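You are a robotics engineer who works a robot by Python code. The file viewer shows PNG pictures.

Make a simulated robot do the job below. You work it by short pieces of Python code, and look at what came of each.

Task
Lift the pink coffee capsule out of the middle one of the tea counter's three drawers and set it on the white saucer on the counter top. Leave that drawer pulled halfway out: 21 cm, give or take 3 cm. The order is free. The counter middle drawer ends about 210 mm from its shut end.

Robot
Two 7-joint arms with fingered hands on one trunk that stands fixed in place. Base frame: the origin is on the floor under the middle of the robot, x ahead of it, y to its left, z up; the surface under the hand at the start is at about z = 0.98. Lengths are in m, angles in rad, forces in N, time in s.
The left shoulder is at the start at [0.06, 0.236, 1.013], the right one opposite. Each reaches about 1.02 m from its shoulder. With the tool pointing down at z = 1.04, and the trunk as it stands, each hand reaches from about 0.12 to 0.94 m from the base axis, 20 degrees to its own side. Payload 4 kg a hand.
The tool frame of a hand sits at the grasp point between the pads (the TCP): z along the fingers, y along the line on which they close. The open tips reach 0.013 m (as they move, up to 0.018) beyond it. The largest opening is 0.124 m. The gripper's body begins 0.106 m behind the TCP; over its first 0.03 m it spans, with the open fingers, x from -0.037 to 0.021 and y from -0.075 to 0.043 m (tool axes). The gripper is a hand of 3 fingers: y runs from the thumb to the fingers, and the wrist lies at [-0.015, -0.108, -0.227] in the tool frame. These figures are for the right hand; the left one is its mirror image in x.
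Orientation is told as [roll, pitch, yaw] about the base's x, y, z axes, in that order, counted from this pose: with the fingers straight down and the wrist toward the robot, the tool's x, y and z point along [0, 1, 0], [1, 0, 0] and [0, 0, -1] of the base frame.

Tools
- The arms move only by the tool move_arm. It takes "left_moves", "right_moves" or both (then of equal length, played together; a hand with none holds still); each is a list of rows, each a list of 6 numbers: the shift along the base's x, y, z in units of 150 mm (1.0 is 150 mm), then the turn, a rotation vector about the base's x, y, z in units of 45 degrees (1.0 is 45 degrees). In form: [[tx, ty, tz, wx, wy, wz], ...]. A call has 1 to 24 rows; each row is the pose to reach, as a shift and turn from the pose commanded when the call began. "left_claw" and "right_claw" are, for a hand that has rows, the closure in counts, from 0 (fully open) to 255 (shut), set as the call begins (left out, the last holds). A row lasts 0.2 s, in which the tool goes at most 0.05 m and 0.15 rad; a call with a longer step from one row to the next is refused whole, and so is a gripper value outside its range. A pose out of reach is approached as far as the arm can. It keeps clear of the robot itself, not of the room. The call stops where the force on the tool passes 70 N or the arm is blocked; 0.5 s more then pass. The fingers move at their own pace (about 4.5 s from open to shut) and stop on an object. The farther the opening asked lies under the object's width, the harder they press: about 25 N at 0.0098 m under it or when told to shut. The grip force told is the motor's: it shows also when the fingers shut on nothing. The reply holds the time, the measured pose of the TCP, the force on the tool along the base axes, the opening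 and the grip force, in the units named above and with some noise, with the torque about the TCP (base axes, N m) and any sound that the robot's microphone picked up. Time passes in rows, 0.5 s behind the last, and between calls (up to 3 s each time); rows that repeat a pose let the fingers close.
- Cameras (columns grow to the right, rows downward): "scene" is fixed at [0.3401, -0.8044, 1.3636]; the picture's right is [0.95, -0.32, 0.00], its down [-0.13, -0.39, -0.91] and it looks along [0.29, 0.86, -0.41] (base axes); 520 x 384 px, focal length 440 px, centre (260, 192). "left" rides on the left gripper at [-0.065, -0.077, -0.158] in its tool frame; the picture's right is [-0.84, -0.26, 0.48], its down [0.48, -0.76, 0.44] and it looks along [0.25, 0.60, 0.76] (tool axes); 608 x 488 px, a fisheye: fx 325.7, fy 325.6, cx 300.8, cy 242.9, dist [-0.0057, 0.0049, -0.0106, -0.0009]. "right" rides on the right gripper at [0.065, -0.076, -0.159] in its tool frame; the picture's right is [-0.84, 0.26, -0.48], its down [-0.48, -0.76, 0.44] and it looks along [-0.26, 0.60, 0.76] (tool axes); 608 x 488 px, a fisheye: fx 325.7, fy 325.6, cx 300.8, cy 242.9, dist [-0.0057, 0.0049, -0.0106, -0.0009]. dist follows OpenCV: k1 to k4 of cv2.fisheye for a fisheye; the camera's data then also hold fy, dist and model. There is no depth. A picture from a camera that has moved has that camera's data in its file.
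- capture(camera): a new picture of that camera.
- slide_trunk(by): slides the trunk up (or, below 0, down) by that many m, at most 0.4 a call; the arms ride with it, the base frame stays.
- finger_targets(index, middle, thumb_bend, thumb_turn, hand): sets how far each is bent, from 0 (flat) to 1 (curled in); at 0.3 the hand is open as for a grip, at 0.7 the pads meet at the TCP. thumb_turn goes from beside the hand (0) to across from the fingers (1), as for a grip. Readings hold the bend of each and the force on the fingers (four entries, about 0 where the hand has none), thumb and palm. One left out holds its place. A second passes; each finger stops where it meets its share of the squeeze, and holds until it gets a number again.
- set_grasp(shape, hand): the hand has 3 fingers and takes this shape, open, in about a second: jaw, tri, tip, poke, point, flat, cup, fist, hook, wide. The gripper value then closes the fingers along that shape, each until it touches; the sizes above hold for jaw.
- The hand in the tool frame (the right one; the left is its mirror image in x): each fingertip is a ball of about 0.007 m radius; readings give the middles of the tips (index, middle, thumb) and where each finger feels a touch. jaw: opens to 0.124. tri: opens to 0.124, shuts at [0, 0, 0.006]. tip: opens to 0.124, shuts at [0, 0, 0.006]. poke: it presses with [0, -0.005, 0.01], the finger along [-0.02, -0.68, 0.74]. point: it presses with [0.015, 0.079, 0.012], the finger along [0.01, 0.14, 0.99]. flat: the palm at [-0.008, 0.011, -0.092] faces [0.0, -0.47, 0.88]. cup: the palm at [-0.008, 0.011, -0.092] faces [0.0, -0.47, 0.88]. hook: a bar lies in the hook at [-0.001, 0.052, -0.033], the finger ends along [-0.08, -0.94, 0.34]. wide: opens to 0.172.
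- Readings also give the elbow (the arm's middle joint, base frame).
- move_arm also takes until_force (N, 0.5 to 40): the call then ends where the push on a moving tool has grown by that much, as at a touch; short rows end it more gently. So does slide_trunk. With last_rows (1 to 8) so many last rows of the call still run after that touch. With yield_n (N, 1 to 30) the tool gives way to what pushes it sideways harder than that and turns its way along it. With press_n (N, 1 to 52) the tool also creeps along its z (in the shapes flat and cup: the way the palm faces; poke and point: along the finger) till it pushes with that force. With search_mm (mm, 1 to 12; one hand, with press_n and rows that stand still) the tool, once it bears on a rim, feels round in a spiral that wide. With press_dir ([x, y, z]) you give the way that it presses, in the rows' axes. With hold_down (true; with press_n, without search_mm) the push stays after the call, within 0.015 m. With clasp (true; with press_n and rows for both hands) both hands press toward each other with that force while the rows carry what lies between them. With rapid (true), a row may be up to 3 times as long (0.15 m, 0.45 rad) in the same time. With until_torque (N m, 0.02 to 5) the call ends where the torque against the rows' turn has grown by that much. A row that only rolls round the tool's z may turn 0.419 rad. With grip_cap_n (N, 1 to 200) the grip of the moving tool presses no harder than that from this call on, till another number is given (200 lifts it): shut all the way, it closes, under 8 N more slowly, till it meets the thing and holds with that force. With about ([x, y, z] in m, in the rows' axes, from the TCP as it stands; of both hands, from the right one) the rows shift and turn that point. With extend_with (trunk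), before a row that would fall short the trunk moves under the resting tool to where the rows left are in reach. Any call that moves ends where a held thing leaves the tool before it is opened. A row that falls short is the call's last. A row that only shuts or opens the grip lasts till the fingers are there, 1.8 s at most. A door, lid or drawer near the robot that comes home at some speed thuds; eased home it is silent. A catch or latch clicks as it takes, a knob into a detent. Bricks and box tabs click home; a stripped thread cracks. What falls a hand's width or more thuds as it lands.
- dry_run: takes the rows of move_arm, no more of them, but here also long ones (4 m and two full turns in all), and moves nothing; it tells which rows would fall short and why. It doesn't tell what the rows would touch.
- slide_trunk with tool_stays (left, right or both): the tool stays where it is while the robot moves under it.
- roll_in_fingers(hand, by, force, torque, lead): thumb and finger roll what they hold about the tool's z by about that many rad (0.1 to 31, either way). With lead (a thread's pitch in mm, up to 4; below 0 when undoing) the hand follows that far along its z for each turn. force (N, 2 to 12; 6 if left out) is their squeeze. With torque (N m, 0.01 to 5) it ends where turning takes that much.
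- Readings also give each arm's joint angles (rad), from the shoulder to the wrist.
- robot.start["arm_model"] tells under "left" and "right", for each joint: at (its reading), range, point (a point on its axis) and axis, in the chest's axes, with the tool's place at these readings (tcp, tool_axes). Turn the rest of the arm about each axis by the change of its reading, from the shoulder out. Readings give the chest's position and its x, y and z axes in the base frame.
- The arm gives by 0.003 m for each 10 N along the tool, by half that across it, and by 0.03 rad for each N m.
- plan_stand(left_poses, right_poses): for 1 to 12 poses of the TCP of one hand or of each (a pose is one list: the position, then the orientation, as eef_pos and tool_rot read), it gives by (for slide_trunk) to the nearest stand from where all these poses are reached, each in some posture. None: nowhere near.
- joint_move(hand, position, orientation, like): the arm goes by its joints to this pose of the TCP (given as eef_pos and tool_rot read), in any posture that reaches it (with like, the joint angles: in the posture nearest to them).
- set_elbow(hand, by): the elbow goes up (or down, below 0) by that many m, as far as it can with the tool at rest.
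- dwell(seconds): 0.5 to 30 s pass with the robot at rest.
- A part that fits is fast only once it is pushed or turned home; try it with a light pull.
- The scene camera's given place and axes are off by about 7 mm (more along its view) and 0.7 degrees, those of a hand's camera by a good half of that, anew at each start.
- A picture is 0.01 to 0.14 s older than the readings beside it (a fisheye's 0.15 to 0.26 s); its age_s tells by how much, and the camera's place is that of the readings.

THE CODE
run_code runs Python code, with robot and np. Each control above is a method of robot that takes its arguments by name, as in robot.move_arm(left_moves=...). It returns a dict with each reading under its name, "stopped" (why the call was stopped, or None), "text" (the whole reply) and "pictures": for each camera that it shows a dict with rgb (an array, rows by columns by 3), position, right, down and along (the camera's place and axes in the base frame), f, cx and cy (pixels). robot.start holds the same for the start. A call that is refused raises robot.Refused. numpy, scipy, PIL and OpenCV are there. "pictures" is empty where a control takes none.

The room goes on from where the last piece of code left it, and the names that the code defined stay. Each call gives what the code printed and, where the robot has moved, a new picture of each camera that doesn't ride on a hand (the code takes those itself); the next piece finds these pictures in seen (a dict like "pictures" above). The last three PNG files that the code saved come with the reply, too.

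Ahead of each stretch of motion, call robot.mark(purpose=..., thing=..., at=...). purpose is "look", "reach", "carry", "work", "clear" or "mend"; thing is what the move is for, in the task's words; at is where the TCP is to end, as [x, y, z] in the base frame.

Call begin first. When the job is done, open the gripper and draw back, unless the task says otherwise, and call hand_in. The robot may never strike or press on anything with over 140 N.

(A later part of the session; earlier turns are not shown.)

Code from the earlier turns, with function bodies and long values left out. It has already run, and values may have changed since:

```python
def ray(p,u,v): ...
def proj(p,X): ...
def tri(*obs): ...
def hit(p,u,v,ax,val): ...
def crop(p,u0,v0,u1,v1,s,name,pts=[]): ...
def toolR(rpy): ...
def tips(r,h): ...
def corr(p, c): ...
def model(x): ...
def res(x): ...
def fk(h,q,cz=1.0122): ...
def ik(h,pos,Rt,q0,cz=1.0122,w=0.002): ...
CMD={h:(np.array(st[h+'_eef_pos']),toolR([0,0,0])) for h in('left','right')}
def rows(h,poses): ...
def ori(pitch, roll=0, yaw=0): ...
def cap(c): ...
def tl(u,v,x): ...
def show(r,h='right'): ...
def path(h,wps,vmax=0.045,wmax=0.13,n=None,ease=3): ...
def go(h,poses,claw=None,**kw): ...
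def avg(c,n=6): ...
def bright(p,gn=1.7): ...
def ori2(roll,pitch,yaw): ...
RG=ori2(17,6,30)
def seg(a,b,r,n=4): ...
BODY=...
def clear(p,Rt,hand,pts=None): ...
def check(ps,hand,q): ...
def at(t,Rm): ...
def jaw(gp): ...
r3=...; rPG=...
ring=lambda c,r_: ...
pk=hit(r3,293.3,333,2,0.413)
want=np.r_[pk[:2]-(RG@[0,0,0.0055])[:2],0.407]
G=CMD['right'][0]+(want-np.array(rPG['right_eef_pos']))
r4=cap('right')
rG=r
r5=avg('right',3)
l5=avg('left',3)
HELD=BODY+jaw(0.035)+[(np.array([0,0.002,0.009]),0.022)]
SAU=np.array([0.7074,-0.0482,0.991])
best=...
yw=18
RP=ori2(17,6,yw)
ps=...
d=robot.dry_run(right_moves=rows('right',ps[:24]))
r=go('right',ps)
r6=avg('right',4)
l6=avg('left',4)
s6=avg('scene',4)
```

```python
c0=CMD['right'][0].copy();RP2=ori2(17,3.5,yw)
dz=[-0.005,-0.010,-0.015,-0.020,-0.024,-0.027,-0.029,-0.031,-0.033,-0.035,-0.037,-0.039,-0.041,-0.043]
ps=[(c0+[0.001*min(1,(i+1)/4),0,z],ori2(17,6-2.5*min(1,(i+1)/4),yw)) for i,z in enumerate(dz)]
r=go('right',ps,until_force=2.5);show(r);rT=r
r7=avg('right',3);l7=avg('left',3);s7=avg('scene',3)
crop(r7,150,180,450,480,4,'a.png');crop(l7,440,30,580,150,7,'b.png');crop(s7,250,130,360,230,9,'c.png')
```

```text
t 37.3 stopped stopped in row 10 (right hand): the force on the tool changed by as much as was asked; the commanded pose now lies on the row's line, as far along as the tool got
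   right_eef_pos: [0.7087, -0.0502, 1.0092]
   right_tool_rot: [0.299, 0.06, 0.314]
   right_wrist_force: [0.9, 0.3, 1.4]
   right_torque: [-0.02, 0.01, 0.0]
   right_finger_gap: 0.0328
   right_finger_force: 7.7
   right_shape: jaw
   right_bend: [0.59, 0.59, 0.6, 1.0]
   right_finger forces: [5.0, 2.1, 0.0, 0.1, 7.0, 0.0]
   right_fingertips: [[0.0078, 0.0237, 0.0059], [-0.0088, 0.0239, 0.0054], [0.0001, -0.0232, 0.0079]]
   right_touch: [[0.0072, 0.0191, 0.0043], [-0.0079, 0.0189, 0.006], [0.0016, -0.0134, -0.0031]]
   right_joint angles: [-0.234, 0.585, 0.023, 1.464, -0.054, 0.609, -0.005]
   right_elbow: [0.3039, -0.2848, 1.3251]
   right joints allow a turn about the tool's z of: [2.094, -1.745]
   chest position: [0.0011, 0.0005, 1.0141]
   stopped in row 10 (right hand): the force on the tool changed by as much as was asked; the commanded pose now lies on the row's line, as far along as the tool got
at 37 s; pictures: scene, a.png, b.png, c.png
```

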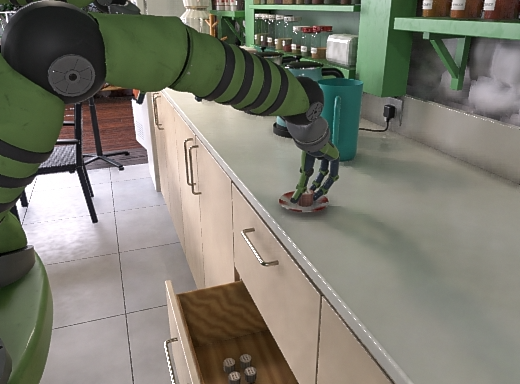

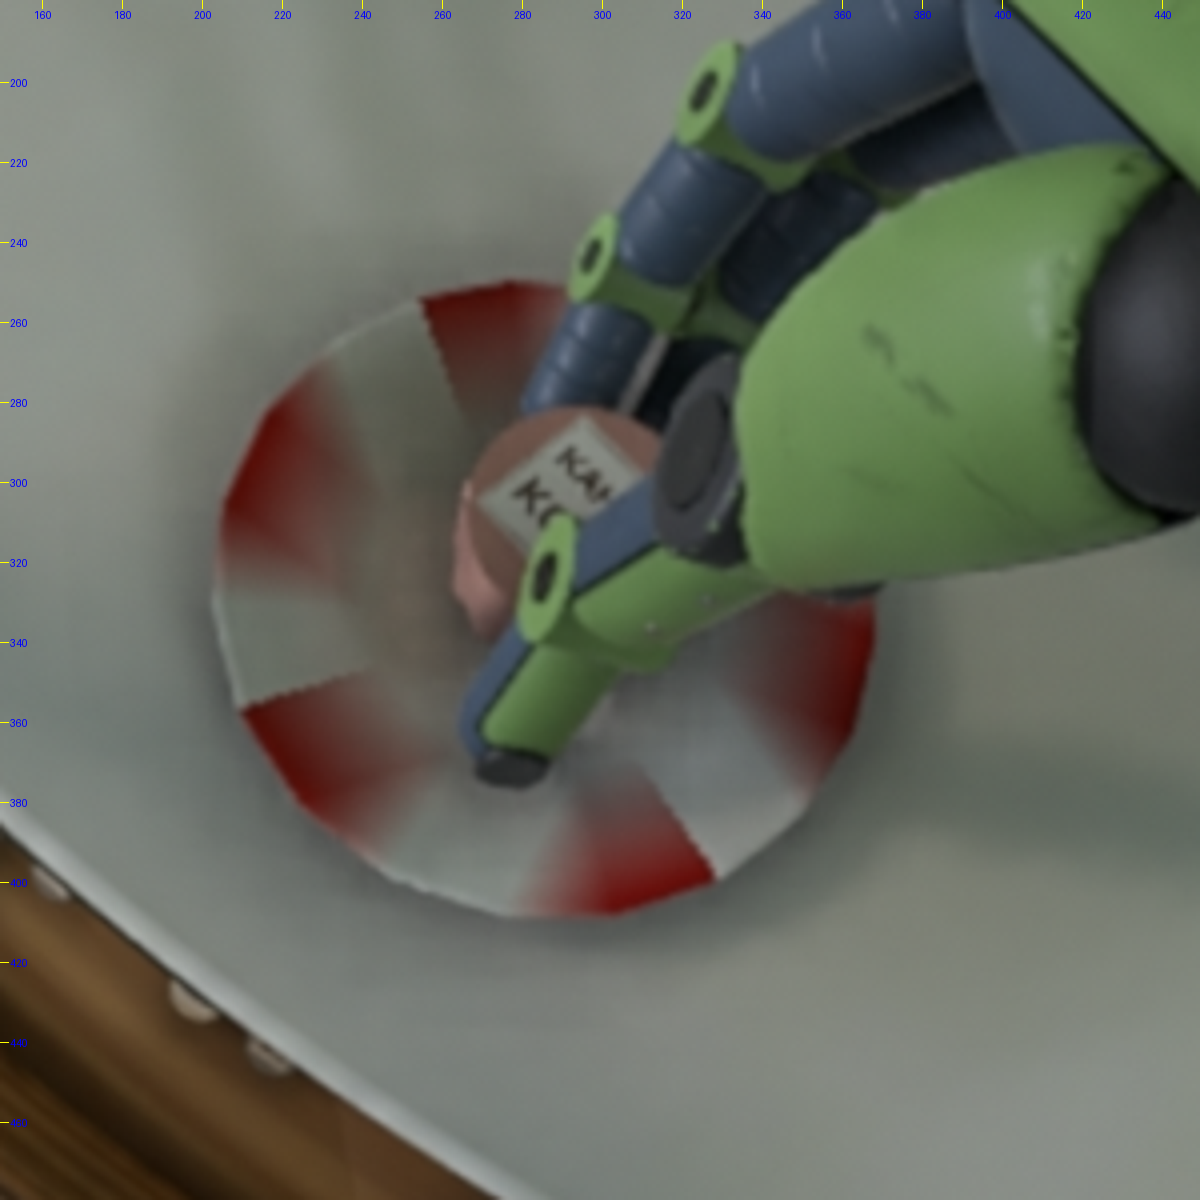

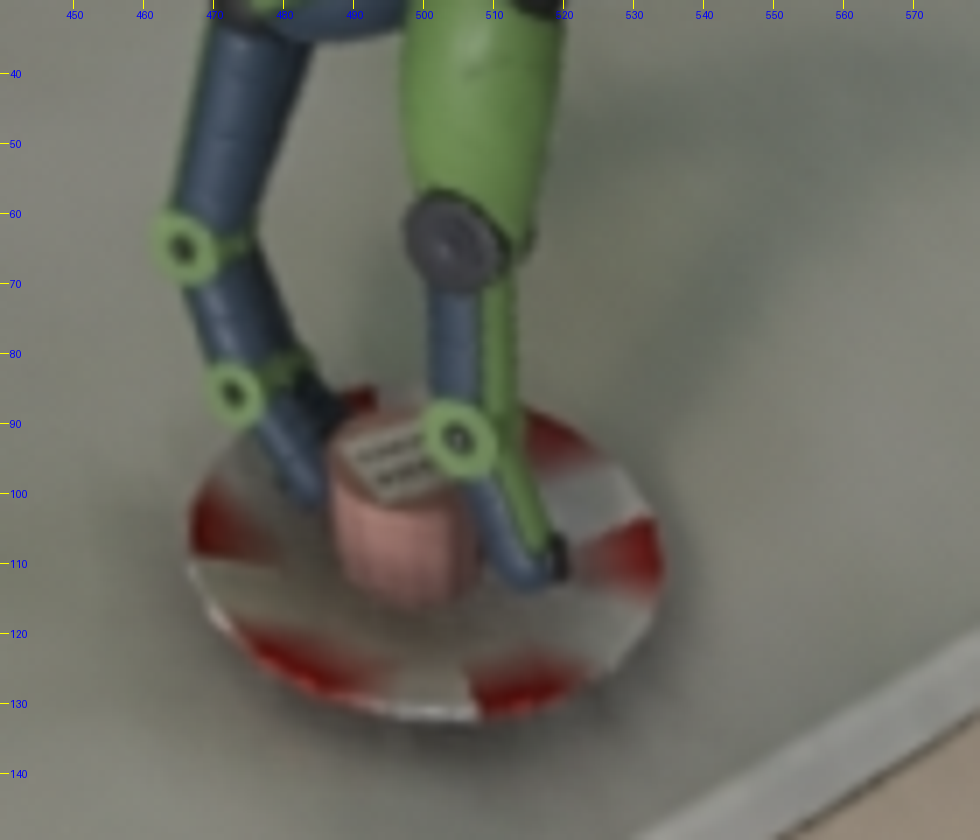

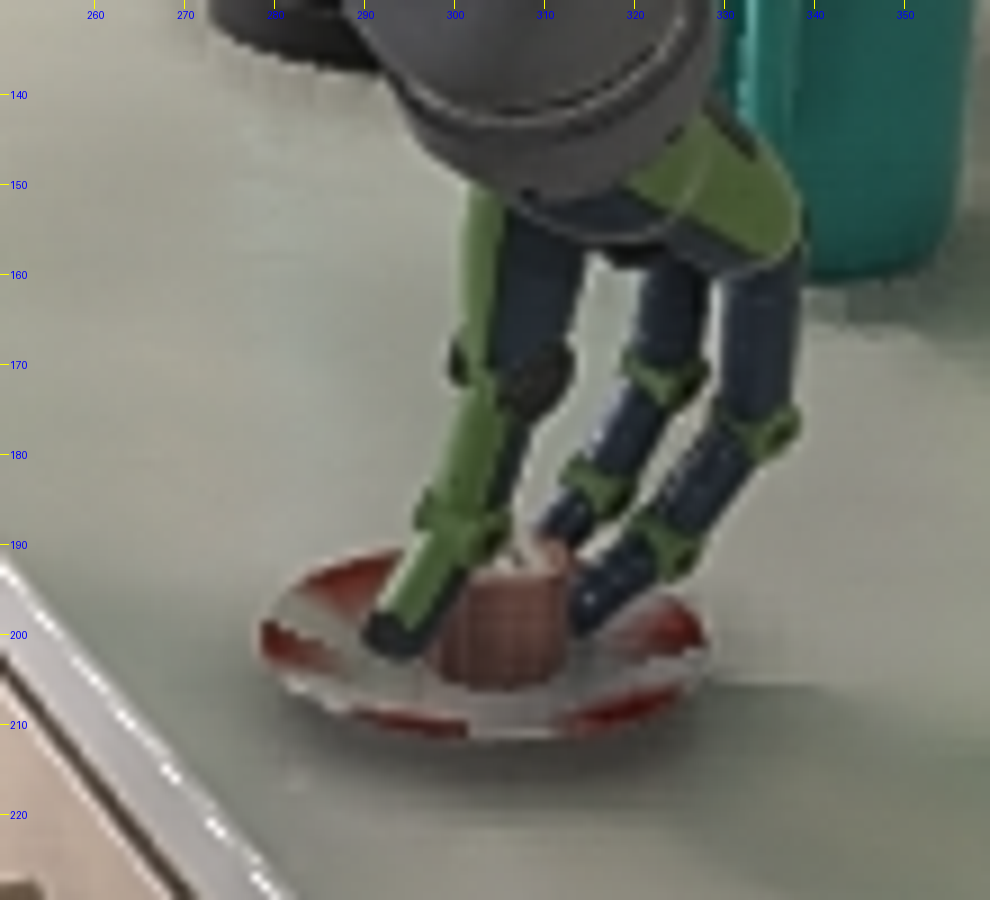

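```python
c0,Rn=CMD['right']
END=np.array([0.66,-0.13,1.16])
robot.mark(purpose='clear',thing="pink coffee capsule",at=[float(v) for v in END])
r=go('right',[(c0,Rn)],claw=125);show(r)
if r['right_finger_gap']>0.05 and max(r['right_finger forces'])<1:
    ps=path('right',[(c0+[0,0,0.05],Rn),(END,ori2(8,0,10))],vmax=0.03,ease=3)
    r=go('right',ps,claw=0);show(r)
l8=avg('left',4);s8=avg('scene',4);r8=cap('right')
crop(l8,320,60,608,420,3,'a.png',[[0.4425,0.1106,0.5776],[0.4425,-0.0505,0.5776]]);crop(s8,140,160,360,384,5,'b.png',[[0.4425,0.1106,0.5776]]);crop(r8,0,0,608,488,2,'c.png')
```

```text
t 38.6 stopped None
   right_eef_pos: [0.7086, -0.0503, 1.009]
   right_tool_rot: [0.299, 0.06, 0.314]
   right_wrist_force: [0.3, -0.2, -0.7]
   right_mean force: [0.21, 0.07, 0.34]
   right_torque: [0.0, 0.02, 0.05]
   right_finger_gap: 0.0636
   right_finger_force: 0.0
   right_shape: jaw
   right_bend: [0.49, 0.49, 0.5, 1.0]
   right_finger forces: [0.0, 0.1, 0.0, 0.0, 0.1, 0.0]
   right_fingertips: [[0.0076, 0.0388, 0.0047], [-0.009, 0.0381, 0.0057], [0.0006, -0.0395, 0.0056]]
   right_joint angles: [-0.234, 0.585, 0.023, 1.466, -0.054, 0.607, -0.005]
   right_elbow: [0.3039, -0.2848, 1.3251]
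   right joints allow a turn about the tool's z of: [2.094, -1.745]
   chest position: [0.0012, 0.0004, 1.0142]
t 41.4 stopped None
   right_eef_pos: [0.6617, -0.132, 1.1602]
   right_tool_rot: [0.139, 0.003, 0.175]
   right_wrist_force: [1.0, -1.4, -0.1]
   right_torque: [-0.01, -0.01, 0.0]
   right_finger_gap: 0.1177
   right_finger_force: 0.1
   right_shape: jaw
   right_bend: [0.3, 0.3, 0.22, 0.98]
   right_finger forces: [0.0, 0.1, 0.0, 0.1, 0.0, 0.1]
   right_fingertips: [[0.009, 0.0691, 0.0048], [-0.0095, 0.0693, 0.0058], [0.0001, -0.0685, 0.0021]]
   right_joint angles: [-0.401, 0.304, -0.112, 1.464, -0.284, 0.826, 0.202]
   right_elbow: [0.207, -0.3089, 1.3791]
   right joints allow a turn about the tool's z of: [1.92, -1.92]
   chest position: [0.0009, 0.0003, 1.0142]
at 41 s; pictures: scene, a.png, b.png, c.png
```

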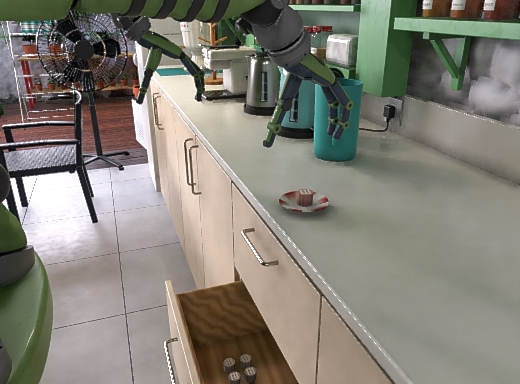

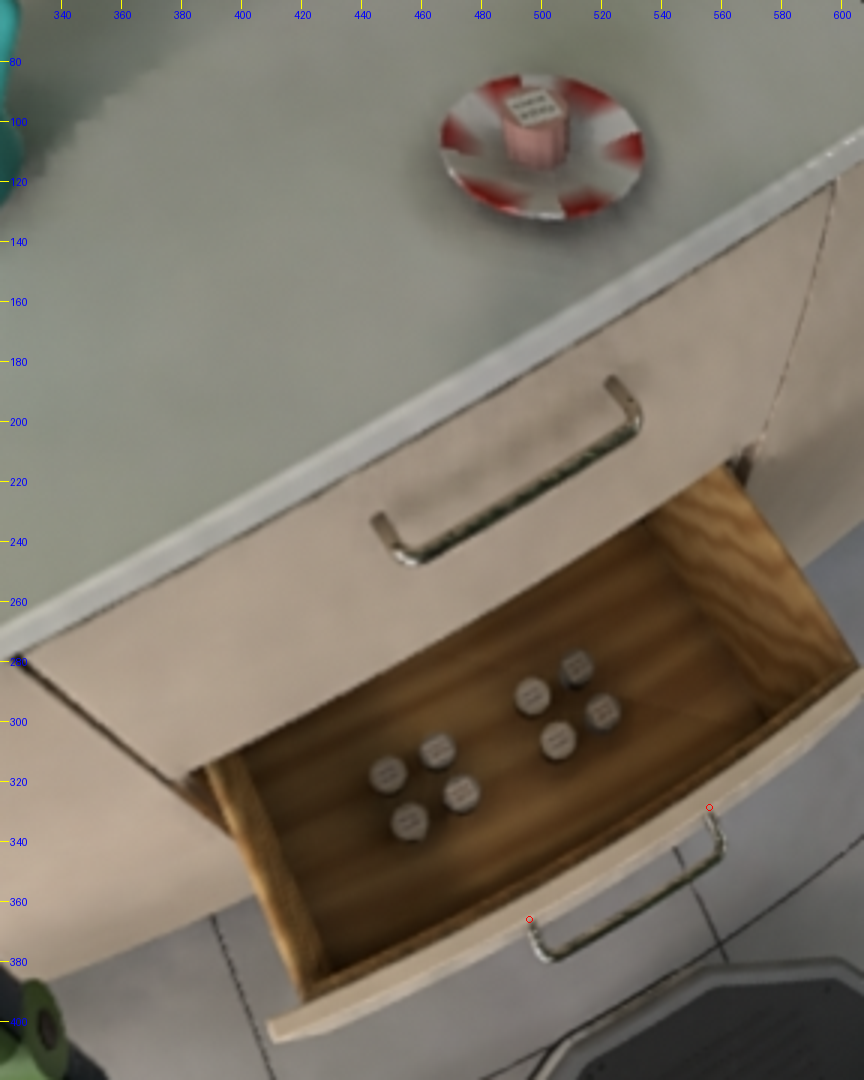

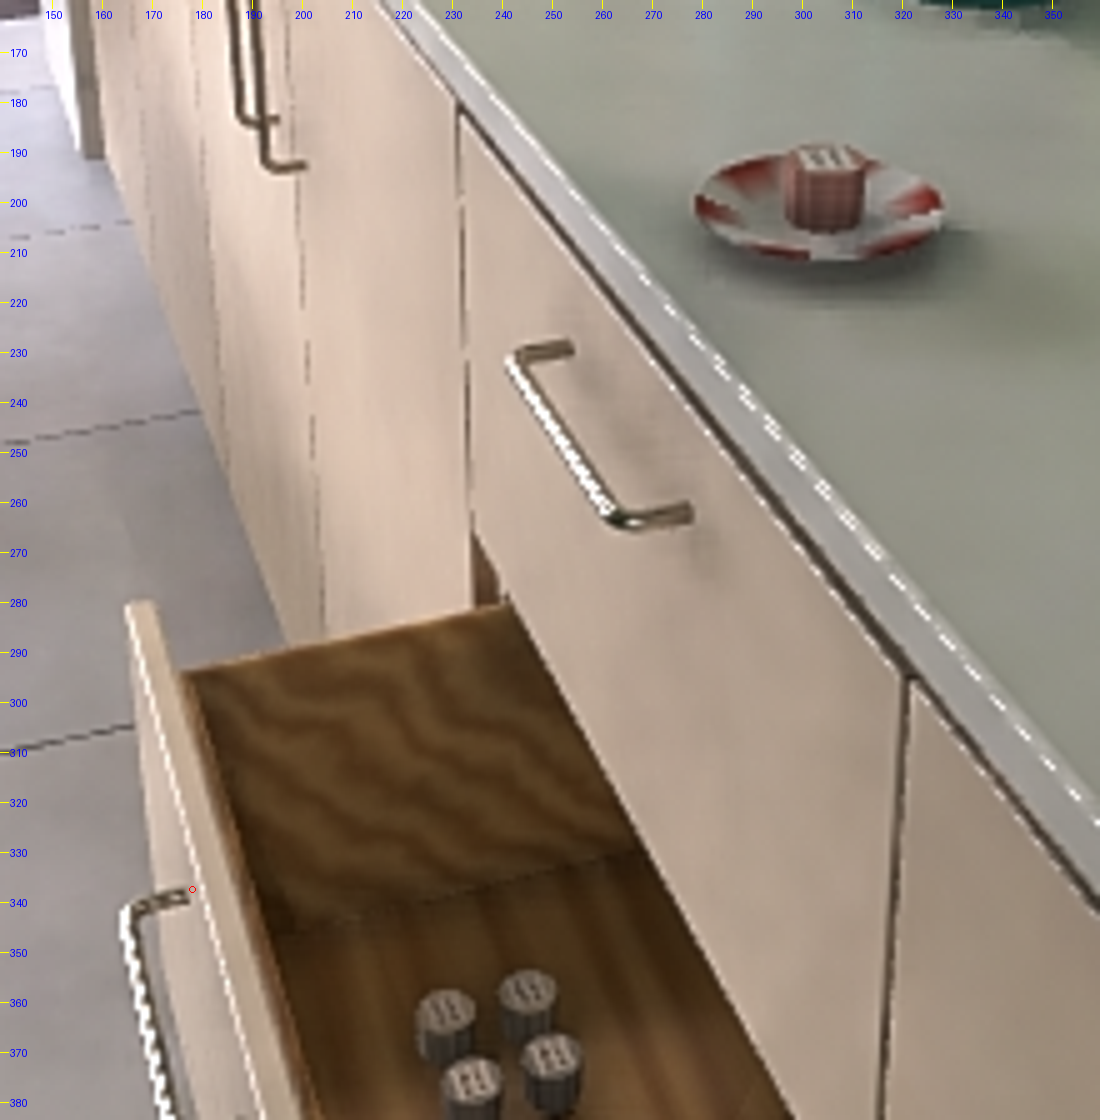

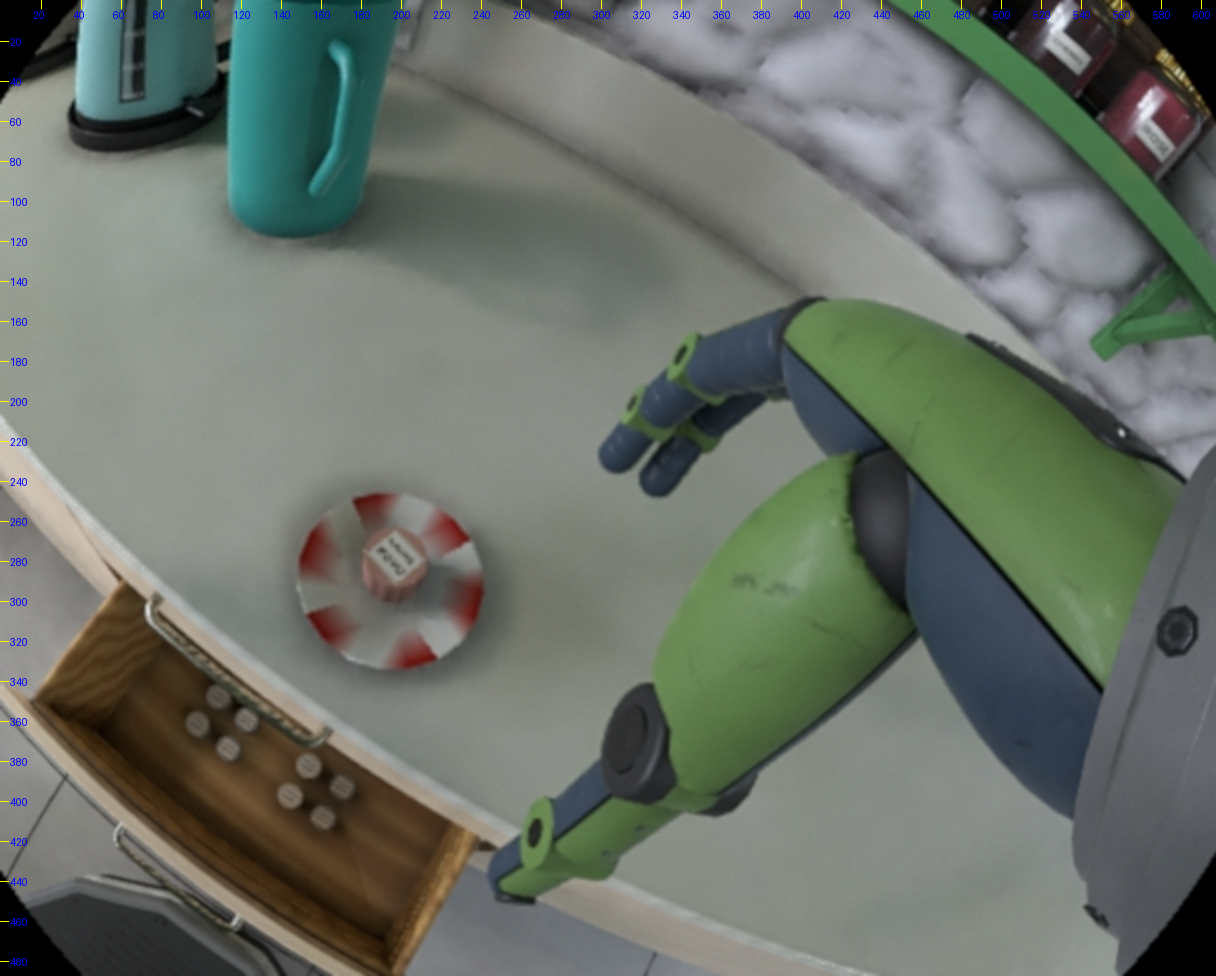

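Request:
hand_in()

```text
Handed in.
```

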